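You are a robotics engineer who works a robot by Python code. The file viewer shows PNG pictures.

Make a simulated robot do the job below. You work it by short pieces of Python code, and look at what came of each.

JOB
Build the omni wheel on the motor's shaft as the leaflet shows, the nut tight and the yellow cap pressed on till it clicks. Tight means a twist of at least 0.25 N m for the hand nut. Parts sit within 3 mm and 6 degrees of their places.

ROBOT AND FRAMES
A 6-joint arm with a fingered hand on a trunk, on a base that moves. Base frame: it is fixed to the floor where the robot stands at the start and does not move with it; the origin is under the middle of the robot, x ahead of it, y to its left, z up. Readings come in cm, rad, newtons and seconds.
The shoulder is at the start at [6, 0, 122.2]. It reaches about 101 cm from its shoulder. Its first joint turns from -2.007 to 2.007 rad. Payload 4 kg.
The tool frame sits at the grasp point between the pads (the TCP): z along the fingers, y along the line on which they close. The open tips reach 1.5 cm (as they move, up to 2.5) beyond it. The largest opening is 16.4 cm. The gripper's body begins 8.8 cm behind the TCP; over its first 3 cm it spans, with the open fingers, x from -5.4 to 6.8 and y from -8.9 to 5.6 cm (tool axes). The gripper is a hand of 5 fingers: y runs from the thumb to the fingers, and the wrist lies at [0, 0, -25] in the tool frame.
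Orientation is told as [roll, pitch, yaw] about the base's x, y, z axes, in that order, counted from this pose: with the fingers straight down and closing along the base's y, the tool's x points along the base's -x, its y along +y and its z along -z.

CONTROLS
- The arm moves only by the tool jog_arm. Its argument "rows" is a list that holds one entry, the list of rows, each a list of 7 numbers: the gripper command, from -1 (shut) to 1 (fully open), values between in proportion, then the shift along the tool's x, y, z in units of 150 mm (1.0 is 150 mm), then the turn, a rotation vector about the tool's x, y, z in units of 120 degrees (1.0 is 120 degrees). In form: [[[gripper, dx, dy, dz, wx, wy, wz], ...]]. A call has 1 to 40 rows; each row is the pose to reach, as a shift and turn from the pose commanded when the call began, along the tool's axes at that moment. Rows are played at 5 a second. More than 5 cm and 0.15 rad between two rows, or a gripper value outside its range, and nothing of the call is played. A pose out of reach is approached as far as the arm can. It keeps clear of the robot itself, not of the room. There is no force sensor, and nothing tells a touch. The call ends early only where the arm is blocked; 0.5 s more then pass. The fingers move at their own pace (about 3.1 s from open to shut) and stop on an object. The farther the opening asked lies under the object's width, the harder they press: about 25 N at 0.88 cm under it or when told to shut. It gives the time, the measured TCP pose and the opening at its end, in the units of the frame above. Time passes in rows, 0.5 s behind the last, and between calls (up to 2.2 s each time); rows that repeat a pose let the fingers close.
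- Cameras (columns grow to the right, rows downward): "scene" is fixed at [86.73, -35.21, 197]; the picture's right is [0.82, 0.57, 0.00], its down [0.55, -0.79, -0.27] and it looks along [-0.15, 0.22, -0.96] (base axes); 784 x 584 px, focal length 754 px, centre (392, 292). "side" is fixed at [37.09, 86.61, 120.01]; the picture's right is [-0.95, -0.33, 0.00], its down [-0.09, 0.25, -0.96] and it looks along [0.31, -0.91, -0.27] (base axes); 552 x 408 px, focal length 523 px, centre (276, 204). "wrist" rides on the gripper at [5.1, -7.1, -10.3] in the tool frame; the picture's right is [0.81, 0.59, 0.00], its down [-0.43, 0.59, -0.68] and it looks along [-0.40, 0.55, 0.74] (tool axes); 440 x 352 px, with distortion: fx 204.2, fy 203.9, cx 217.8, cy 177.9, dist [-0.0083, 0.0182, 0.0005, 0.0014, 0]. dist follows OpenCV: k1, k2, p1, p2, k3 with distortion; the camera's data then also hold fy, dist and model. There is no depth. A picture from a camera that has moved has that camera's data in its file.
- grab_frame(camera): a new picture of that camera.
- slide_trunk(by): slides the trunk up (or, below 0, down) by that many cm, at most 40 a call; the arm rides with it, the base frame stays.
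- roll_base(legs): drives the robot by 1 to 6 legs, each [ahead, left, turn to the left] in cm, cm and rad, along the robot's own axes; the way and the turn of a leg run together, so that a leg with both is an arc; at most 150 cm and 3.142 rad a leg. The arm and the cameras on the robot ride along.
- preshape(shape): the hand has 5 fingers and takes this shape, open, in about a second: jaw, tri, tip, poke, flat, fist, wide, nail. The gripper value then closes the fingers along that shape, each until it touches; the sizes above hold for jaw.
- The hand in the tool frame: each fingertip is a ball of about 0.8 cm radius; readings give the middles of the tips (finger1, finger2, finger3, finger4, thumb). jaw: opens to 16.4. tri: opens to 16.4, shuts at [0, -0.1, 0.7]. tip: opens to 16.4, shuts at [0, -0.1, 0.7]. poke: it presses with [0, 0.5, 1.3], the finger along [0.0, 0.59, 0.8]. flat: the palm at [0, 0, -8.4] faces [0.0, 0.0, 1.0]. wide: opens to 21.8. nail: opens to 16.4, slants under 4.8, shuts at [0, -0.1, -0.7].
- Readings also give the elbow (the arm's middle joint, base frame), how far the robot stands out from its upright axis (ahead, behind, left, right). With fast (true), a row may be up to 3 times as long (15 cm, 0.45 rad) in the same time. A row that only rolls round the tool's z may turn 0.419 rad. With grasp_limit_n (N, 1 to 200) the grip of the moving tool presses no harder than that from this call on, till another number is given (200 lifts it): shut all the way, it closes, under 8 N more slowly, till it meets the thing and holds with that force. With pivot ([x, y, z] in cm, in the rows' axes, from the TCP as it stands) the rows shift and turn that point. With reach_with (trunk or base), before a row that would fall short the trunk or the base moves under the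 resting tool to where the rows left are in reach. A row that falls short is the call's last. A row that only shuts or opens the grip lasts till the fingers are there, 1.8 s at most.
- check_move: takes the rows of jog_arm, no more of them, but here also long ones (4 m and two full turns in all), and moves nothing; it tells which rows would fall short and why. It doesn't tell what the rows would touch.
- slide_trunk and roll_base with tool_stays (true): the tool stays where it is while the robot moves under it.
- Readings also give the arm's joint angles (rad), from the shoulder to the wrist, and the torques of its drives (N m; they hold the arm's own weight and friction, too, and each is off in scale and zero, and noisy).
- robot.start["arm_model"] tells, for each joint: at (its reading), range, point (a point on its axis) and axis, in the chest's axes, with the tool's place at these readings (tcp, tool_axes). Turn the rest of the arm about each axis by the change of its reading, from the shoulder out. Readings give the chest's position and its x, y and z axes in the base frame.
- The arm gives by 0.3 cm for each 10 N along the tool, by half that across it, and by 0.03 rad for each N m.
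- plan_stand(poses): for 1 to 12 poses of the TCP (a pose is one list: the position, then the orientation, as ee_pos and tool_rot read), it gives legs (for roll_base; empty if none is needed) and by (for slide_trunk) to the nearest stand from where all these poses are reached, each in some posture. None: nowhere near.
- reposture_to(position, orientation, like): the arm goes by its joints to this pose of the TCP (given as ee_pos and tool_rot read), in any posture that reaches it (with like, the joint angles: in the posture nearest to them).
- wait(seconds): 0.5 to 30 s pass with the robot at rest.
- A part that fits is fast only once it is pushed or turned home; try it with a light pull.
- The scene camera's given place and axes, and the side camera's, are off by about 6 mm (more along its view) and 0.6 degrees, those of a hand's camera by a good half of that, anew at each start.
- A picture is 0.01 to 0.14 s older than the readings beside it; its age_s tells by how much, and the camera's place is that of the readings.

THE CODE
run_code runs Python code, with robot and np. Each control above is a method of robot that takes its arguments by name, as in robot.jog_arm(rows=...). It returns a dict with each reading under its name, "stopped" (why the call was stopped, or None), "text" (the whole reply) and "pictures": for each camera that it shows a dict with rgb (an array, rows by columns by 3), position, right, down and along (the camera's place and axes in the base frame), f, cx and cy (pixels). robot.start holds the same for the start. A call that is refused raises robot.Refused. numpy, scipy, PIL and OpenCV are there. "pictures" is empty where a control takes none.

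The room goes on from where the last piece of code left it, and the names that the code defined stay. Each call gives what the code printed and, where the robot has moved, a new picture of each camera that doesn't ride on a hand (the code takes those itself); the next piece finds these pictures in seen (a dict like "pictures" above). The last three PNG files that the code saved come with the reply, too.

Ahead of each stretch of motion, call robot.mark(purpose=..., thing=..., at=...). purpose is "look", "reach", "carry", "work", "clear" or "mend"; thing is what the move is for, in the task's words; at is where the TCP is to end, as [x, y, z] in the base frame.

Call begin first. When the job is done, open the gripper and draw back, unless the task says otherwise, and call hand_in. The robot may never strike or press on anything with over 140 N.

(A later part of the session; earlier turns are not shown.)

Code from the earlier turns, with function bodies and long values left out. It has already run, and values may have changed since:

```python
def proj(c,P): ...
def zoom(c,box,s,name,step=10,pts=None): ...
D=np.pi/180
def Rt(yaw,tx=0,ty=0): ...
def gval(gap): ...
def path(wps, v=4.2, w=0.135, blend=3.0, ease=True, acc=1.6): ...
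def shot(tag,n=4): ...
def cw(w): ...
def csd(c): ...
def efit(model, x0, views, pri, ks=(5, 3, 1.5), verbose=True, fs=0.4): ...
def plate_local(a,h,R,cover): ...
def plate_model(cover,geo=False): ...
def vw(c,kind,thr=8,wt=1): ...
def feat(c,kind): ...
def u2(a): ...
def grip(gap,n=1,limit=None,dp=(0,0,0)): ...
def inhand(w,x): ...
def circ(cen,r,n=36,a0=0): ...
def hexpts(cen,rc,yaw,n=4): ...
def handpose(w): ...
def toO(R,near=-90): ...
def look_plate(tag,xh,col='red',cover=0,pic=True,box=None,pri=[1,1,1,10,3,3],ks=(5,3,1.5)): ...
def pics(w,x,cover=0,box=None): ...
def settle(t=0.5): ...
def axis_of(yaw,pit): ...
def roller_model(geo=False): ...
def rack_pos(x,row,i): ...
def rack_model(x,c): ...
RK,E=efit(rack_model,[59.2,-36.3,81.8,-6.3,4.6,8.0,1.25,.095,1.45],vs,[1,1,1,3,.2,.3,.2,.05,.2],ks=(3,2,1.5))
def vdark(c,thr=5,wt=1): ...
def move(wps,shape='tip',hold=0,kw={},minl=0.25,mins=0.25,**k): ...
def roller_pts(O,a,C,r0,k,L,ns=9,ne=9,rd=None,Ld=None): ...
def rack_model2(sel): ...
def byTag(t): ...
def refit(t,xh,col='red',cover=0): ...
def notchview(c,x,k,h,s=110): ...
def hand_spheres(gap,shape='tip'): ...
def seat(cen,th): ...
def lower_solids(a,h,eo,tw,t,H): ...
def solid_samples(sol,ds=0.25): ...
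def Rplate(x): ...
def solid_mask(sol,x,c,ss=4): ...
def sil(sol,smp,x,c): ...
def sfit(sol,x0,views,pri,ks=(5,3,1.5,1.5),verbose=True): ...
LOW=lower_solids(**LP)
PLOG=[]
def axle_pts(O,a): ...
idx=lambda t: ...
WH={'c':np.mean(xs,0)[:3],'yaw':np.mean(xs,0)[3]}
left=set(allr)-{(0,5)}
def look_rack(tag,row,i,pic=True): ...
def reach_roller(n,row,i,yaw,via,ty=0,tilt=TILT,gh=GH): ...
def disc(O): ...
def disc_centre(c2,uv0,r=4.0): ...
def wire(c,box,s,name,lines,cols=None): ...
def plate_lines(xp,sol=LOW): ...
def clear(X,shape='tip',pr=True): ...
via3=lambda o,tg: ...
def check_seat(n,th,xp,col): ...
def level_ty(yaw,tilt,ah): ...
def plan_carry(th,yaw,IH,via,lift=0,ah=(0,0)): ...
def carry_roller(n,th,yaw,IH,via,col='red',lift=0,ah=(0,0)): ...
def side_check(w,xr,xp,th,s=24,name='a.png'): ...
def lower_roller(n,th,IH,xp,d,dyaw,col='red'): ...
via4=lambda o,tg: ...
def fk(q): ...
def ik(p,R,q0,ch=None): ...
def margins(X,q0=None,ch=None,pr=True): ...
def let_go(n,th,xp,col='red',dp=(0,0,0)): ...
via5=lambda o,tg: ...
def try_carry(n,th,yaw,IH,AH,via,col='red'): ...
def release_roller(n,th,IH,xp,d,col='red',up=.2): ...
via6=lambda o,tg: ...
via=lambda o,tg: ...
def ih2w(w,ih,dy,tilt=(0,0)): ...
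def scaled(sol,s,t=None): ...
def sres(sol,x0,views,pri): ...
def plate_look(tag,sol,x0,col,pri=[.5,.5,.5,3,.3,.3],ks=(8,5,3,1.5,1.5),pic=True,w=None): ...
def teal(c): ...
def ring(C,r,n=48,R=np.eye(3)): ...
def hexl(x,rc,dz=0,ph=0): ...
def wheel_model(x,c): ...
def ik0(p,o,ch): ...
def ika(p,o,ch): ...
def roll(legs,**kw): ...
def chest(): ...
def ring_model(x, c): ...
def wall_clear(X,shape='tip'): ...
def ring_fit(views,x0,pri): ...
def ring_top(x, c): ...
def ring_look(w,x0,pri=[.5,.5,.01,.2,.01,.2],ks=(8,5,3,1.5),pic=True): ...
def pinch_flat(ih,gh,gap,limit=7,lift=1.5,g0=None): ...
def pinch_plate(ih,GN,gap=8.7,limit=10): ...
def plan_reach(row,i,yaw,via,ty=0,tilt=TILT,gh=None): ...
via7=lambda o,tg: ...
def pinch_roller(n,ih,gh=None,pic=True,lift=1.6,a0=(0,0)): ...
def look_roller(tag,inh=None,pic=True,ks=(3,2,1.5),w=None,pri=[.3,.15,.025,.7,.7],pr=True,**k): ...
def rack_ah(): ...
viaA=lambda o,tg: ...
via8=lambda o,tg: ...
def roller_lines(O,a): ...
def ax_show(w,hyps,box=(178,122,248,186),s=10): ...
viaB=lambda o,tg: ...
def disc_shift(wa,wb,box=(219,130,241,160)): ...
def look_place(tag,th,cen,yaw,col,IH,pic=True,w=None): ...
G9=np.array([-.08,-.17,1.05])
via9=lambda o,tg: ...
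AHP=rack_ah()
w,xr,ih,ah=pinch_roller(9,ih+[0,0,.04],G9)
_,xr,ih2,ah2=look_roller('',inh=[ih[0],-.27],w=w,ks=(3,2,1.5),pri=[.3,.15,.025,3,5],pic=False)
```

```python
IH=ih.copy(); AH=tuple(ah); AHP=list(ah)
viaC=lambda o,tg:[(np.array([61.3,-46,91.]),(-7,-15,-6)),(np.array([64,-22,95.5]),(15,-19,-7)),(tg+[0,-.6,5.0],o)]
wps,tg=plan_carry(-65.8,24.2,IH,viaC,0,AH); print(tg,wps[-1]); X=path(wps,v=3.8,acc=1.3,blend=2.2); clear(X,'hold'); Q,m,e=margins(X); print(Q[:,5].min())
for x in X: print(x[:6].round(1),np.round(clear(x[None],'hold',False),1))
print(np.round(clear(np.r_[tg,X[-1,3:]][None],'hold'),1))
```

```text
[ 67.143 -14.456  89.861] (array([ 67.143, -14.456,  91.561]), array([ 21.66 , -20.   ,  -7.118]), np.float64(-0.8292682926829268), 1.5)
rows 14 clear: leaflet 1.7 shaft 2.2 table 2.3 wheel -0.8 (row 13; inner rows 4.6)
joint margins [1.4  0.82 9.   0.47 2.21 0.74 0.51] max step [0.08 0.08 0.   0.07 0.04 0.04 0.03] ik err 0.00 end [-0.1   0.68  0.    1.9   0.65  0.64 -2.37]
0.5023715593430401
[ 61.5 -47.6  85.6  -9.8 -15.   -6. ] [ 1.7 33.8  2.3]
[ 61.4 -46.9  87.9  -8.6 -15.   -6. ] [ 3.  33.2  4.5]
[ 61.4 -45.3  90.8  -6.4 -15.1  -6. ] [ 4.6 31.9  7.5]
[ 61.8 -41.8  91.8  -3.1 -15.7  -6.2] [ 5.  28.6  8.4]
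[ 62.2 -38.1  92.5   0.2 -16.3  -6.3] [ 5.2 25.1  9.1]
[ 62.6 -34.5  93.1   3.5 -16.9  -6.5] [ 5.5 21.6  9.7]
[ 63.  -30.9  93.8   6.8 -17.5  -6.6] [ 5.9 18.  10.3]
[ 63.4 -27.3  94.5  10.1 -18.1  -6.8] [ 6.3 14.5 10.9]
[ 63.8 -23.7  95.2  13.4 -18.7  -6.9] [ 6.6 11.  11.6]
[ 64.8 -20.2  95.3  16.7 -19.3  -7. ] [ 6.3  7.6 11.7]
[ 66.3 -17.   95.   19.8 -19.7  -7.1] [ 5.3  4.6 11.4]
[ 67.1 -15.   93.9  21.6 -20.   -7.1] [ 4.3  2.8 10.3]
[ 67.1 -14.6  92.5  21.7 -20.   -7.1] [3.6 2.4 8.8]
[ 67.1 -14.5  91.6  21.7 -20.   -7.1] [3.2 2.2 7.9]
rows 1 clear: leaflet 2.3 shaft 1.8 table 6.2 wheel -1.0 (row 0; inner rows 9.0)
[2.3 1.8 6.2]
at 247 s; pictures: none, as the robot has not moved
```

```python
w,xr,xp,d,dyaw=carry_roller(9,-65.8,24.2,IH,viaC,'blue',ah=AH); print(disc_shift(byTag('r9c'),w)); side_check(w,xr,xp,-65.8,name='c.png')
```

```text
rows 14 clear: leaflet 1.7 shaft 2.2 table 2.3 wheel -0.8 (row 13; inner rows 4.6)
t 251.3 pos [ 67.08 -14.68  91.28] err [-0.063 -0.224 -0.281] roterr(deg) [-0.207  0.153 -0.152] gap 2.22 stopped None
roller in hand [ 0.025 -0.279  1.003  2.443  8.017] n 23 gap 2.22
sfit [65.033 -9.382 88.309 24.09   0.346  0.054] bias 0.01 n [112] medres 0.28 sig [0.01  0.046 0.033 0.161]
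to seat: radial -0.05 tang -0.05 z -1.43  dyaw 0.0 pitch -0.2
(np.float64(0.0), np.float64(0.0), 0.7271419763565063)
at 251 s; pictures: scene, side, a.png, b.png, c.png
```

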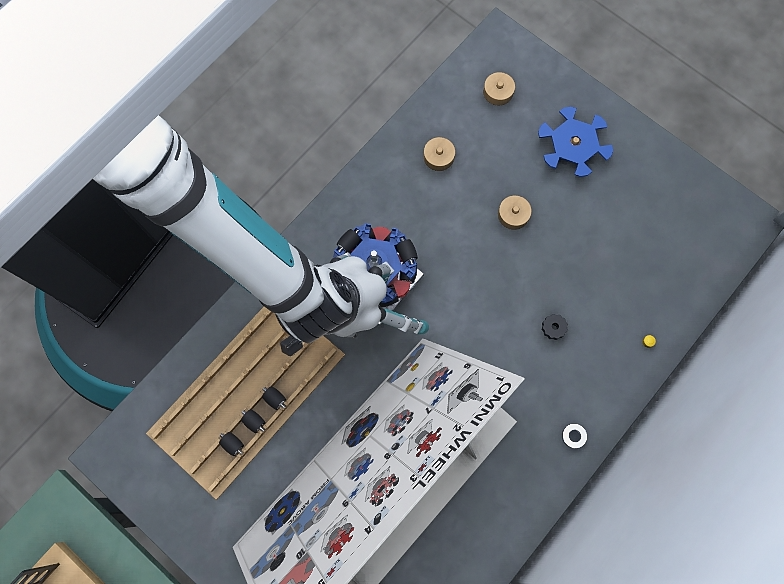

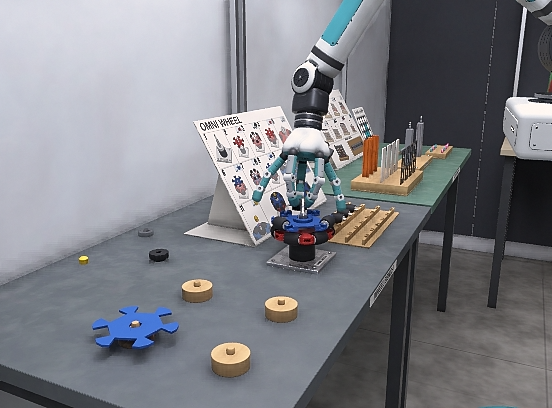

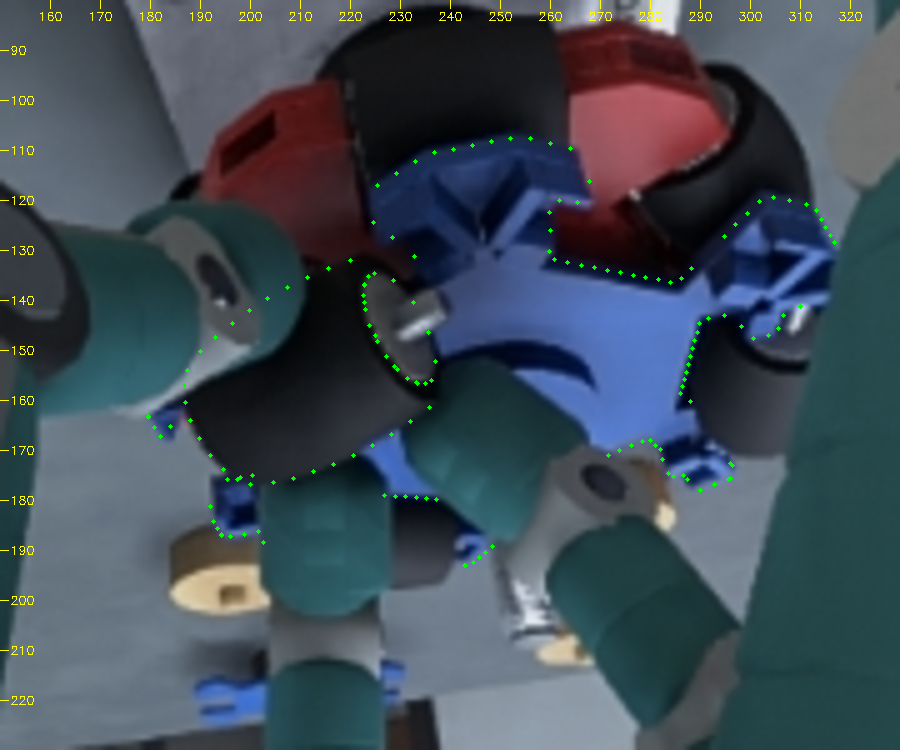

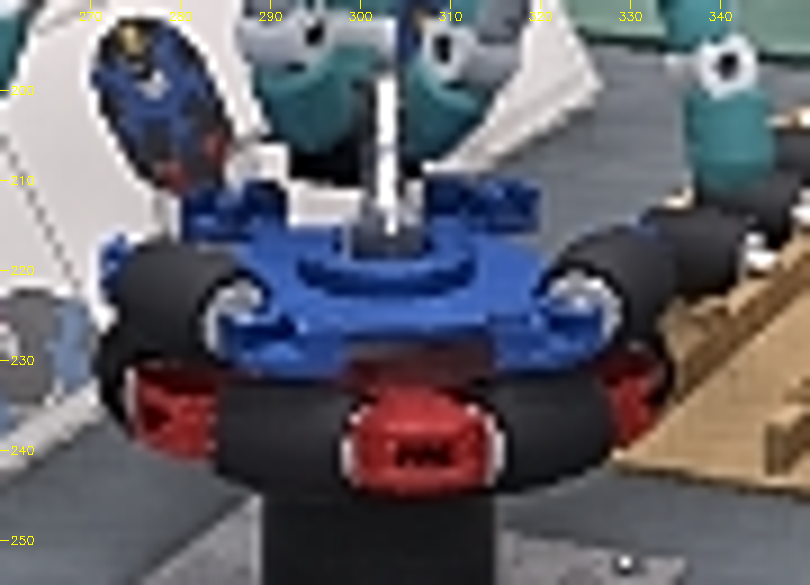

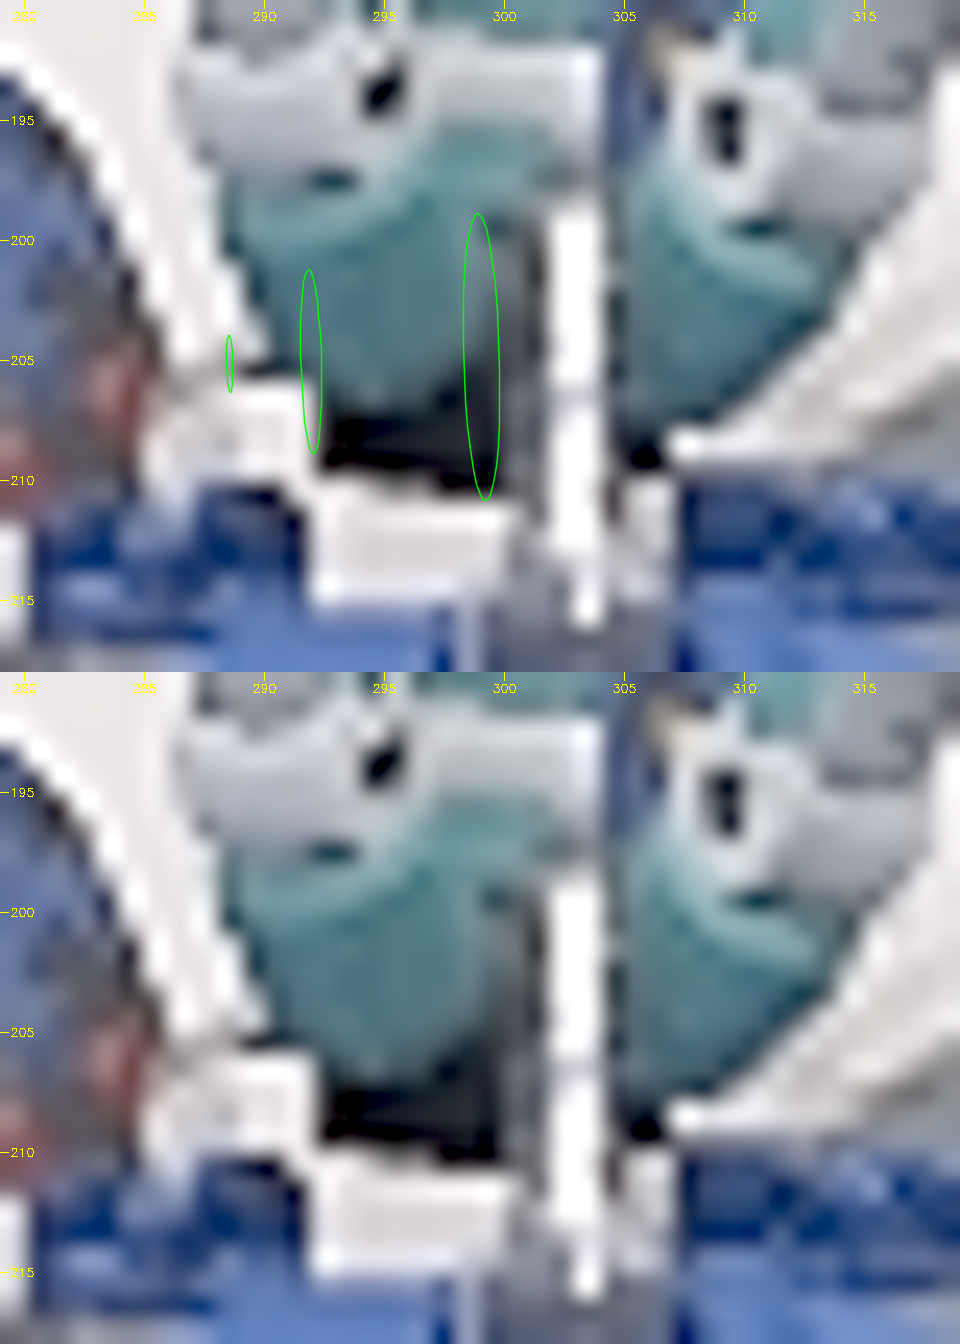

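```python
res=release_roller(9,-65.8,IH,xp,d,'blue')
via10=lambda o,tg:[(np.array([66,-17.5,96.]),(19,-17,-7)),(np.array([62.5,-39,94.5]),(-4,-15,-6))]
print(plan_reach(1,4,RK[3]-4,via10,ty=-6,gh=G9))
```

```text
t 252.3 pos [ 66.96 -14.64  90.11] err [-0.116 -0.211 -0.22 ] roterr(deg) [-0.207  0.153 -0.152] gap 2.05 stopped None
roller in hand [ 0.05  -0.273  1.002  2.437  8.002] n 20 gap 2.05
sfit [65.083 -9.381 88.489 24.027 -0.261  0.072] bias -0.67 n [94] medres 0.212 sig [0.01  0.042 0.022 0.19 ]
to seat: radial -0.00 tang 0.02 z -0.11  dyaw -0.0 pitch -0.2
t 254.5 pos [ 66.98 -15.7   93.06] err [-0.127 -0.187 -0.068] roterr(deg) [ 0.025  0.158 -0.307] gap 3.27 stopped None
sfit [65.097 -9.336 88.37  23.991  0.095 -0.203] bias 0.17 n [152] medres 0.306 sig [0.008 0.036 0.029 0.185]
fit [ 67.192 -14.089  88.63   24.074   1.126] n [27] medres 0.135
seated? radial -0.06 tang -0.02 (if z is right), pitch 1.1
[ 62.111 -43.482  82.849]
rows 14 clear: leaflet 0.4 shaft 3.3 table 0.4 wheel 2.6 (row 0; inner rows 5.5)
joint margins [1.45 0.81 9.   0.47 2.12 0.77 0.46] max step [0.08 0.07 0.   0.05 0.04 0.04 0.05] ik err 0.00 end [ 0.48  0.81  0.    1.98  0.74  0.42 -2.54]
min j6 0.42
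True
at 255 s; pictures: scene, side, a.png, b.png
```

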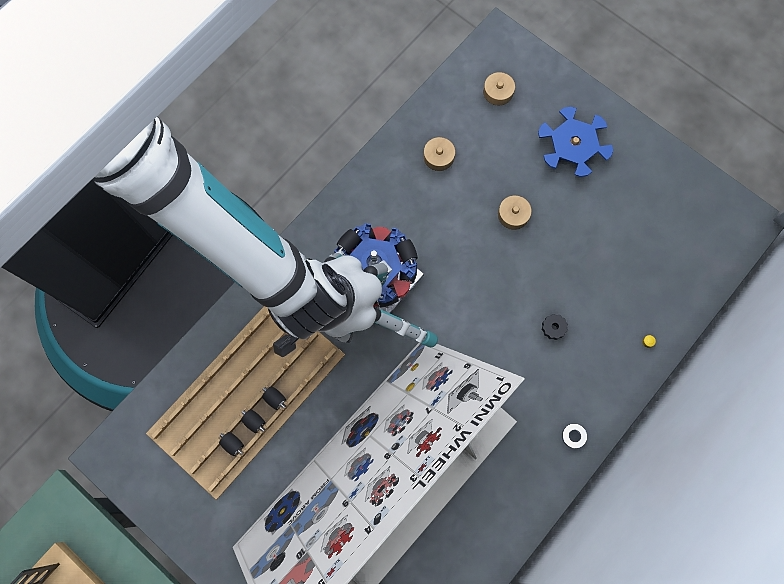

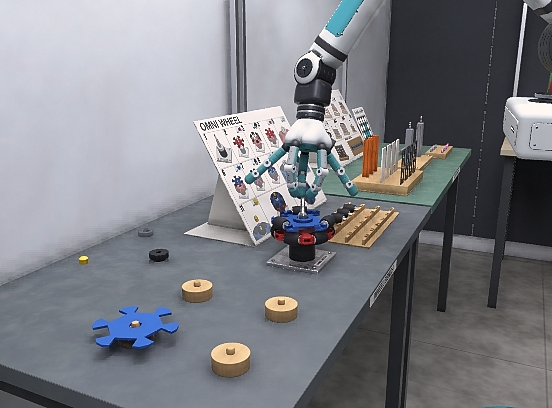

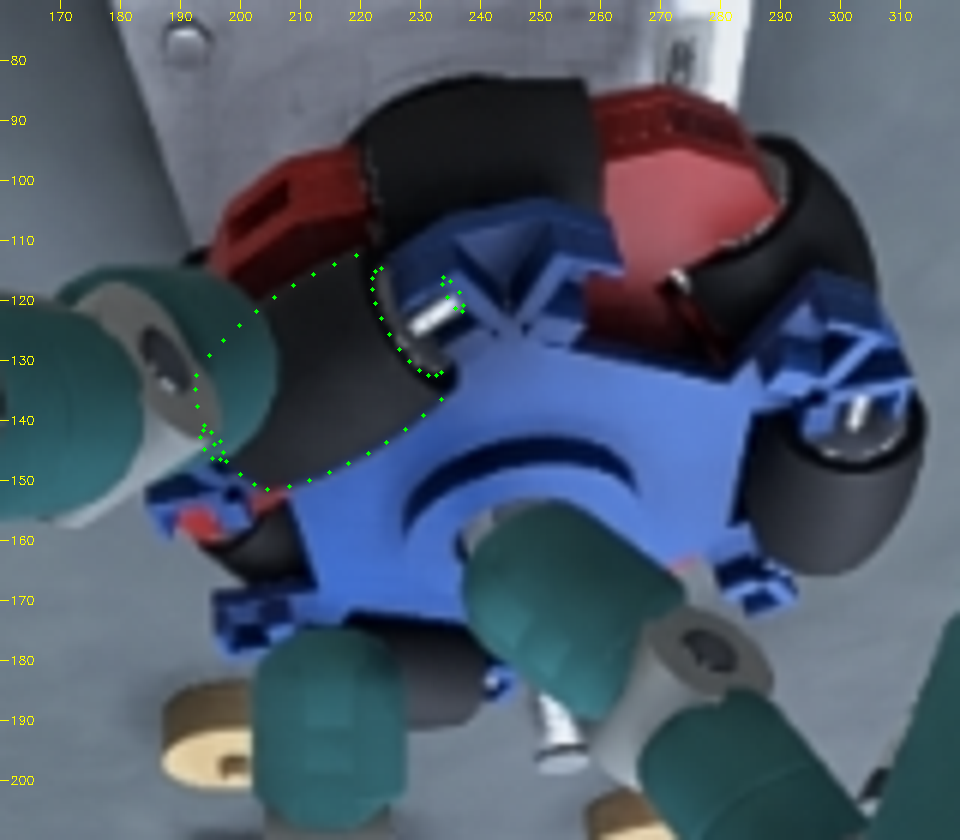

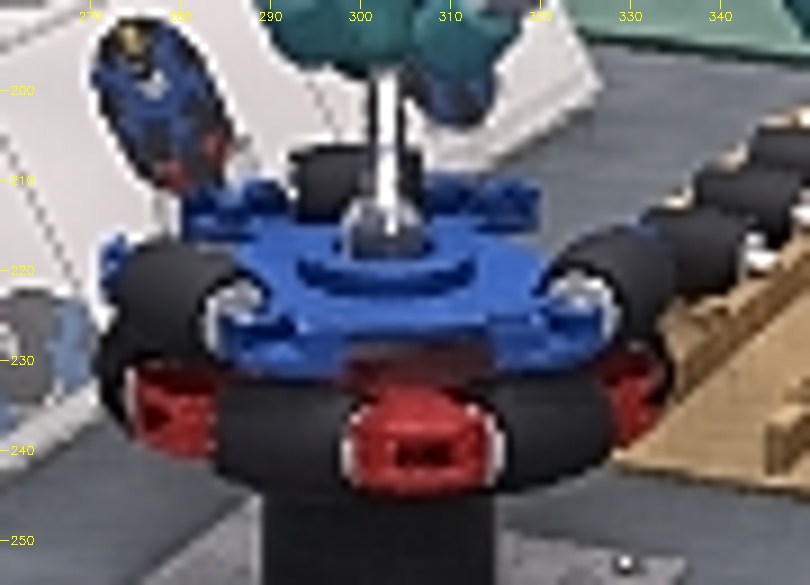

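```python
WH['yaw']=24.2
w,ih=reach_roller(10,1,4,RK[3]-4,via10,ty=-6,gh=G9)
import shutil; shutil.copy('a.png','c.png')
if abs(ih[0]-G9[0])<.4 and abs(ih[1]-G9[1])<.5 and 3.4<ih[2]<4.1:
    AHP=rack_ah(); w,xr,ih,ah=pinch_roller(10,ih+[0,0,.03],G9); left.discard((1,4))
    _,xr,ih2,ah2=look_roller('',inh=[ih[0],-.27],w=w,ks=(3,2,1.5),pri=[.3,.15,.025,3,5],pic=False)
    ax_show(w,[(ih,ah),(ih2,ah2)])
```

```text
rows 12 clear: leaflet 2.0 shaft 3.2 table 3.1 wheel 2.5 (row 0; inner rows 5.3)
t 258.0 pos [ 61.81 -44.53  85.58] err [ 0.116 -0.392  0.042] roterr(deg) [0.162 0.267 0.105] gap 3.39 stopped None
rack fit [ 62.395 -43.366  81.778] roller [-0.027  0.018  0.001] n 27 in hand [0.042 0.238 4.026]
t 261.0 pos [ 62.14 -43.34  84.32] err [ 0.046 -0.319 -0.024] roterr(deg) [0.162 0.267 0.105] gap 2.23 stopped None
[[10.01, -3.35, 0.02], [0.99, 1.61, 0.63], [-1.28, 1.61, 0.61], [-9.87, -3.18, 0.09], [-0.02, -1.94, 0.71]]
roller in hand [-0.091 -0.259  0.996  2.727  8.548] n 23 gap 2.23
roller in hand [-0.091 -0.259  0.996  2.722  8.536] n 23 gap 2.23
at 261 s; pictures: scene, side, c.png, a.png
```

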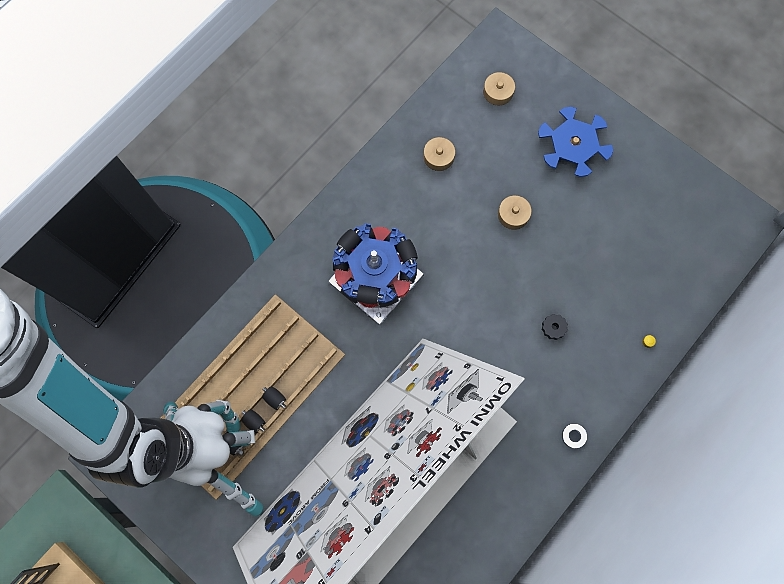

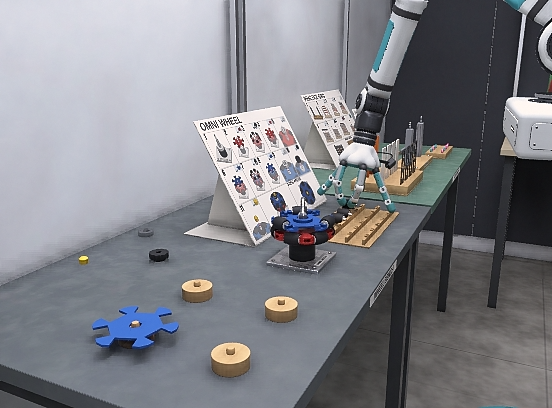

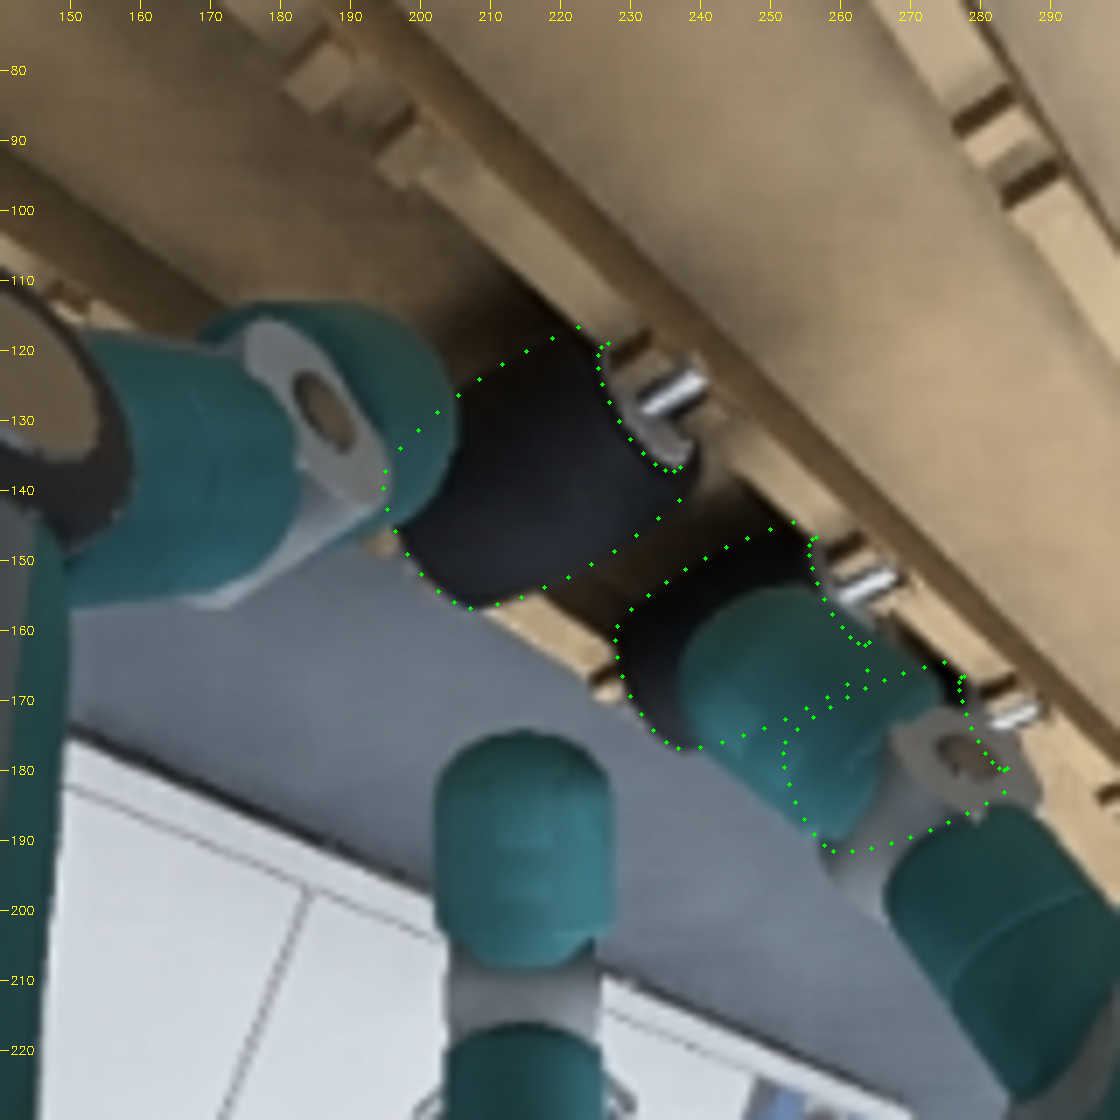

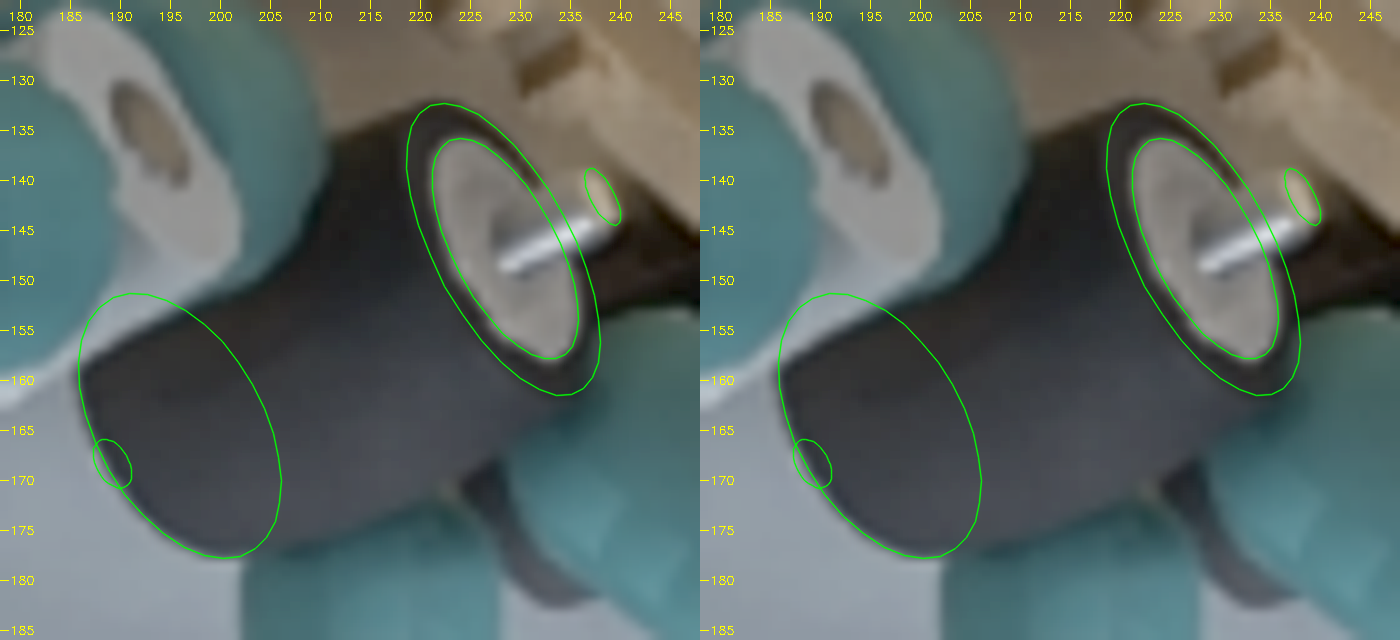

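```python
IH=ih.copy(); AH=tuple(ah); AHP=list(ah)
viaD=lambda o,tg:[(np.array([61.8,-41.5,91.5]),(-4,-15,-6)),(np.array([65,-22,97.]),(42,-14,-7)),(np.array([69.3,-12.5,97.2]),(73,-18,-7.5)),(tg+[.3,0,4.5],o)]
wps,tg=plan_carry(-5.8,84.2,IH,viaD,0,AH); print(tg,wps[-1]); X=path(wps,v=3.8,acc=1.3,blend=2.2); clear(X,'hold'); Q,m,e=margins(X); print(Q[:,5].min())
for x in X: print(x[:6].round(1),np.round(clear(x[None],'hold',False),1))
print(np.round(clear(np.r_[tg,X[-1,3:]][None],'hold'),1)); margins(np.r_[tg,X[-1,3:]][None],q0=Q[-1])
R=Rt(*X[-1,3:6]); print(clear(np.array([np.r_[tg-R[:,2]*s,X[-1,3:6]+[0,t,0],gval(3.3)] for s,t in((0,0),(1.2,0),(2.2,1.2),(3.0,2.5))])))
```

```text
[ 70.33  -10.312  89.836] (array([ 70.33 , -10.312,  91.536]), array([ 81.332, -20.   ,  -7.503]), np.float64(-0.8292682926829268), 1.5)
rows 17 clear: leaflet 1.8 shaft 2.2 table 2.1 wheel -0.8 (row 16; inner rows 4.8)
joint margins [1.49 0.84 9.   0.5  2.17 0.29 0.09] max step [0.07 0.08 0.   0.11 0.07 0.07 0.06] ik err 0.00 end [-0.22  0.92  0.    1.42  0.28  1.09 -2.91]
0.4517451787955856
[ 62.1 -42.8  85.4  -9.4 -15.   -6. ] [ 1.8 28.7  2.1]
[ 62.  -42.3  87.6  -7.4 -15.   -6. ] [ 2.9 28.7  4.3]
[ 61.9 -41.3  90.8  -3.9 -15.   -6. ] [ 4.5 28.   7.5]
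[ 62.3 -38.4  92.4   3.3 -14.8  -6.2] [ 5. 25.  9.]
[ 62.8 -35.3  93.2  10.6 -14.7  -6.3] [ 5.3 21.9  9.9]
[ 63.3 -32.2  94.1  17.9 -14.5  -6.5] [ 5.7 19.  10.8]
[ 63.8 -29.1  95.   25.3 -14.4  -6.6] [ 6.3 16.  11.6]
[ 64.3 -26.   95.9  32.6 -14.2  -6.8] [ 7.1 13.2 12.5]
[ 64.9 -22.9  96.7  40.  -14.1  -7. ] [ 7.9 10.5 13.3]
[ 65.7 -20.4  97.   47.3 -14.7  -7.1] [ 8.4  8.3 13.6]
[ 66.7 -18.1  97.1  54.6 -15.6  -7.2] [ 8.8  6.4 13.6]
[ 67.8 -15.9  97.1  61.9 -16.6  -7.3] [10.3  5.  13.6]
[ 68.8 -13.7  97.1  69.2 -17.5  -7.4] [ 9.6  4.  13.5]
[ 69.8 -11.6  96.1  76.3 -18.8  -7.5] [ 7.2  3.2 12.4]
[ 70.5 -10.4  94.   80.8 -19.9  -7.5] [ 5.   2.5 10.3]
[ 70.4 -10.3  92.4  81.3 -20.   -7.5] [4.2 2.3 8.7]
[ 70.3 -10.3  91.5  81.3 -20.   -7.5] [3.9 2.2 7.8]
rows 1 clear: leaflet 3.0 shaft 1.8 table 6.1 wheel -1.0 (row 0; inner rows 9.0)
[3.  1.8 6.1]
joint margins [1.74 1.27 9.   1.15 2.58 0.34 0.08] max step  ik err 0.00 end [-0.22  0.95  0.    1.41  0.28  1.07 -2.92]
rows 4 clear: leaflet 3.0 shaft 1.3 table 7.1 wheel -1.0 (row 0; inner rows 9.0)
(np.float64(3.0022585669948523), np.float64(1.3343767878544943), np.float64(7.061116698533482))
at 261 s; pictures: none, as the robot has not moved
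```

```python
w,xr,xp,d,dyaw=carry_roller(10,-5.8,84.2,IH,viaD,'blue',ah=AH); print(disc_shift(byTag('r10c'),w)); side_check(w,xr,xp,-5.8,name='c.png')
```

```text
rows 17 clear: leaflet 1.8 shaft 2.2 table 2.1 wheel -0.8 (row 16; inner rows 4.8)
t 265.5 pos [ 70.37 -10.6   91.31] err [ 0.04  -0.288 -0.226] roterr(deg) [-0.292  0.299  0.058] gap 2.09 stopped None
roller in hand [-0.046 -0.346  1.001  2.741  8.512] n 20 gap 2.09
sfit [65.018 -9.612 88.419 24.023 -0.178  0.742] bias -0.27 n [87] medres 0.226 sig [0.048 0.024 0.035 0.176]
to seat: radial 0.12 tang 0.07 z -1.29  dyaw -0.3 pitch -0.3
(np.float64(-0.5), np.float64(-1.25), 0.6938139796257019)
at 266 s; pictures: scene, side, a.png, b.png, c.png
```

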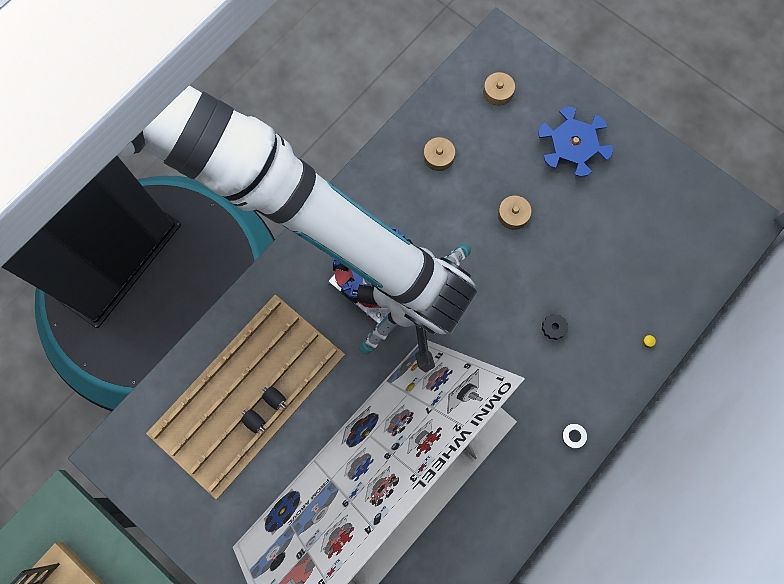

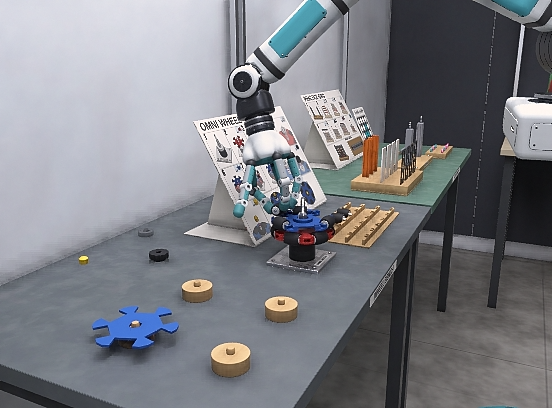

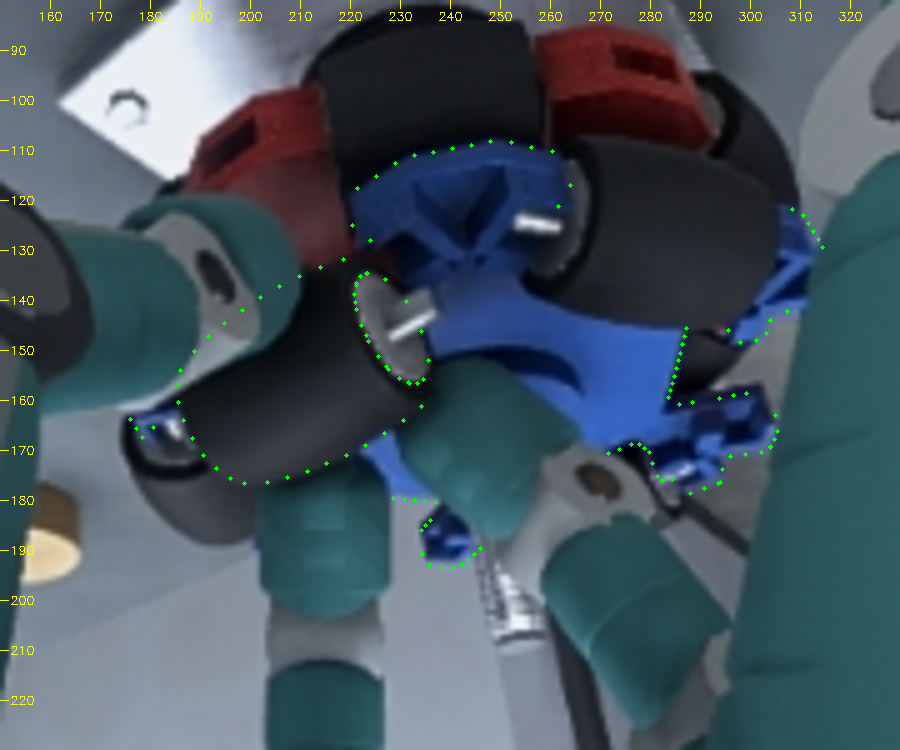

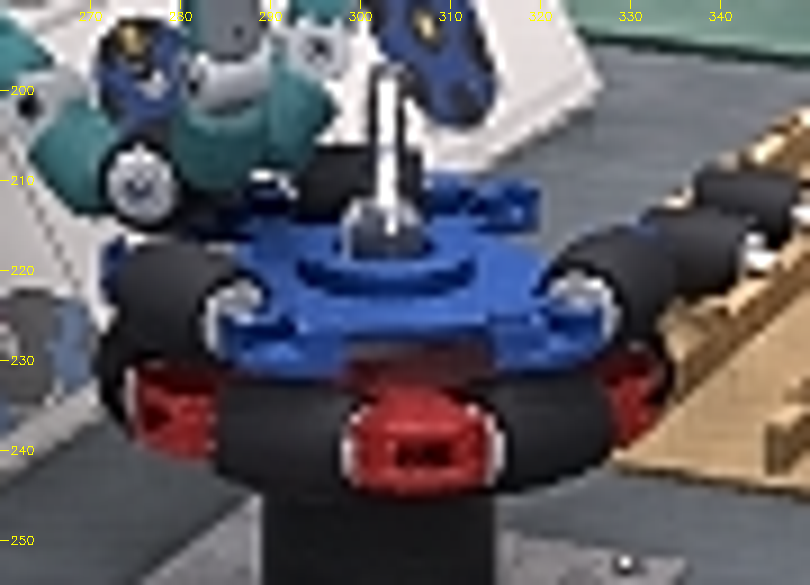

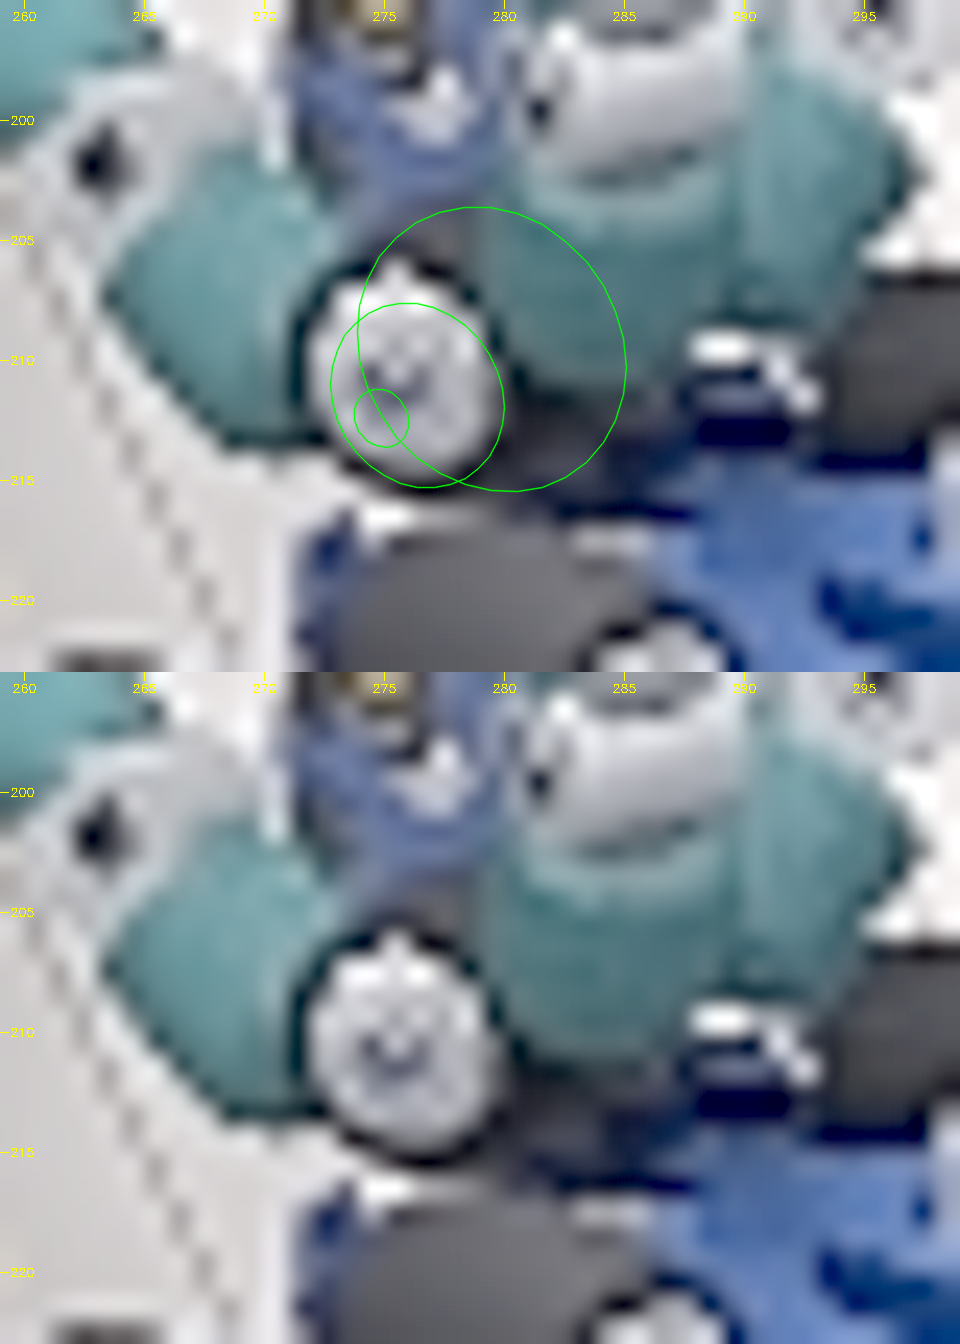

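```python
ZB=[88.31]
def look_place(tag,th,cen,yaw,col,IH,pic=True,w=None):
    w,xr,ih,ah=look_roller(tag,inh=IH,pic=False,w=w,ks=(1.5,1.5),pri=[.03,.015,.01,.15,.15]); c=cw(w)
    xp,pp=sfit(LOW,[*cen[:2],ZB[0],yaw,0,0],[vw(c,col)],[.5,.5,.012,3,1,1],ks=(6,4,3,1.5,1.5)); PLOG.append((tag,xp))
    thn=xp[3]+30+60*np.round((th-xp[3]-30)/60)
    d=seat(xp[:3],thn)-xr[:3]; dyaw=(thn+90-xr[3]+90)%180-90
    print('to seat: radial %.2f tang %.2f z %.2f  dyaw %.1f pitch %.1f'%(d@u2(thn),d@u2(thn+90),d[2],dyaw,xr[4]))
    if pic:
        p,R=handpose(w); a=R@np.array([-1,ah[0]*D,ah[1]*D]); a/=np.linalg.norm(a)
        zoom(c,(150,80,330,230),5,'a.png',pts=np.vstack([proj(c,roller_model()(np.r_[p+R@ih,xr[3:]],c)[0]),pp[0],proj(c,roller_lines(p+R@ih,a)[0][::3])]))
        c2=csd(w['side']); zoom(c2,(260,190,350,255),9,'b.png')
    return w,xr,xp,d,dyaw
IH=np.array([-.046,-.34,1.0])
w,xr,xp,d,dyaw=look_place('r10e',-5.8,xp[:3],xp[3],'blue',IH,w=w,pic=False); side_check(w,xr,xp,-5.8,name='c.png')
```

```text
roller in hand [-0.044 -0.345  1.001  2.748  8.515] n 20 gap 2.09
sfit [64.896 -9.547 88.315 24.066 -0.196  0.628] bias 0.15 n [91] medres 0.243 sig [0.027 0.013 0.015 0.193]
to seat: radial -0.00 tang 0.12 z -1.40  dyaw -0.3 pitch -0.3
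at 266 s; pictures: c.png
```

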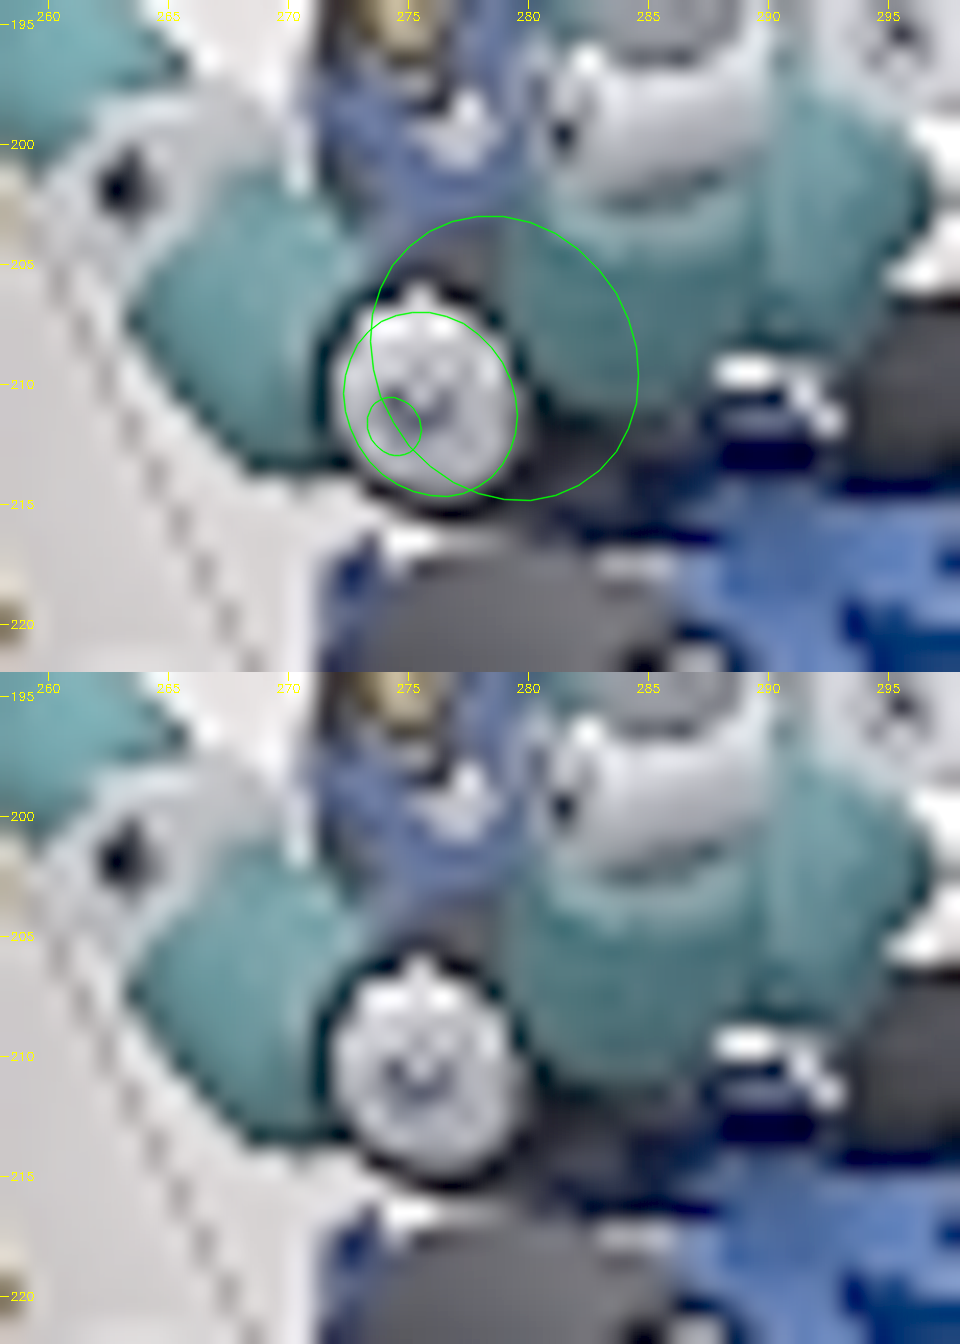

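```python
def check_seat(n,th,xp,col):
    w=shot('r%ds'%n); c=cw(w)
    xp,pp=sfit(LOW,[*xp[:2],ZB[0],xp[3],0,0],[vw(c,col)],[.5,.5,.03,3,5,5],ks=(6,4,3,1.5,1.5)); PLOG.append((w['tag'],xp))
    thn=xp[3]+30+60*np.round((th-xp[3]-30)/60); s0=seat(xp[:3],thn)
    xr,E=efit(roller_model(),[*s0,thn+90,0],[vdark(c)],[.5,.5,.01,3,3],ks=(4,2,1.5)); d=xr[:3]-s0
    print('seated? radial %.2f tang %.2f (if z is right), pitch %.1f'%(d@u2(thn),d@u2(thn+90),xr[4]))
    zoom(c,(160,70,320,210),6,'a.png',pts=proj(c,np.vstack([roller_pts(s0,u2(thn+90),c['position'],1.25,.08,1.49)[0],axle_pts(s0,u2(thn+90))])))
    zoom(csd(w['side']),(260,190,350,255),9,'b.png')
    return xp
res=release_roller(10,-5.8,IH,xp,d*[.9,.9,1],'blue')
via11=lambda o,tg:[(np.array([70.3,-11.5,97.5]),(76,-15,-7)),(np.array([65.5,-21,97.5]),(42,-14,-7)),(np.array([62.4,-37,94.]),(-2,-15,-6))]
print(plan_reach(1,3,RK[3]-4,via11,ty=-6,gh=G9))
```

```text
t 266.5 pos [ 70.27 -10.29  90.14] err [-0.067 -0.09  -0.197] roterr(deg) [-0.292  0.299  0.058] gap 2.09 stopped None
roller in hand [-0.049 -0.341  1.     2.741  8.516] n 19 gap 2.09
sfit [64.929 -9.538 88.458 24.139 -0.068  0.745] bias -0.36 n [75] medres 0.212 sig [0.048 0.027 0.032 0.23 ]
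to seat: radial 0.17 tang -0.12 z -0.10  dyaw -0.1 pitch -0.3
t 268.8 pos [ 71.08 -10.95  92.87] err [-0.204 -0.209 -0.262] roterr(deg) [0.039 0.461 0.062] gap 3.34 stopped None
sfit [64.861 -9.496 88.321 24.158 -0.423  0.71 ] bias 0.04 n [123] medres 0.184 sig [0.028 0.016 0.026 0.173]
fit [69.978 -9.969 88.582 84.517  0.481] n [24] medres 0.078
seated? radial -0.11 tang 0.05 (if z is right), pitch 0.5
[ 62.618 -38.919  82.849]
rows 18 clear: leaflet 0.5 shaft 2.8 table 0.4 wheel 2.4 (row 0; inner rows 5.2)
joint margins [1.54 0.82 9.   0.46 2.03 0.35 0.11] max step [0.06 0.09 0.   0.1  0.08 0.07 0.07] ik err 0.00 end [ 0.38  0.79  0.    2.03  0.83  0.38 -2.54]
min j6 0.38
True
at 269 s; pictures: scene, side, a.png, b.png
```

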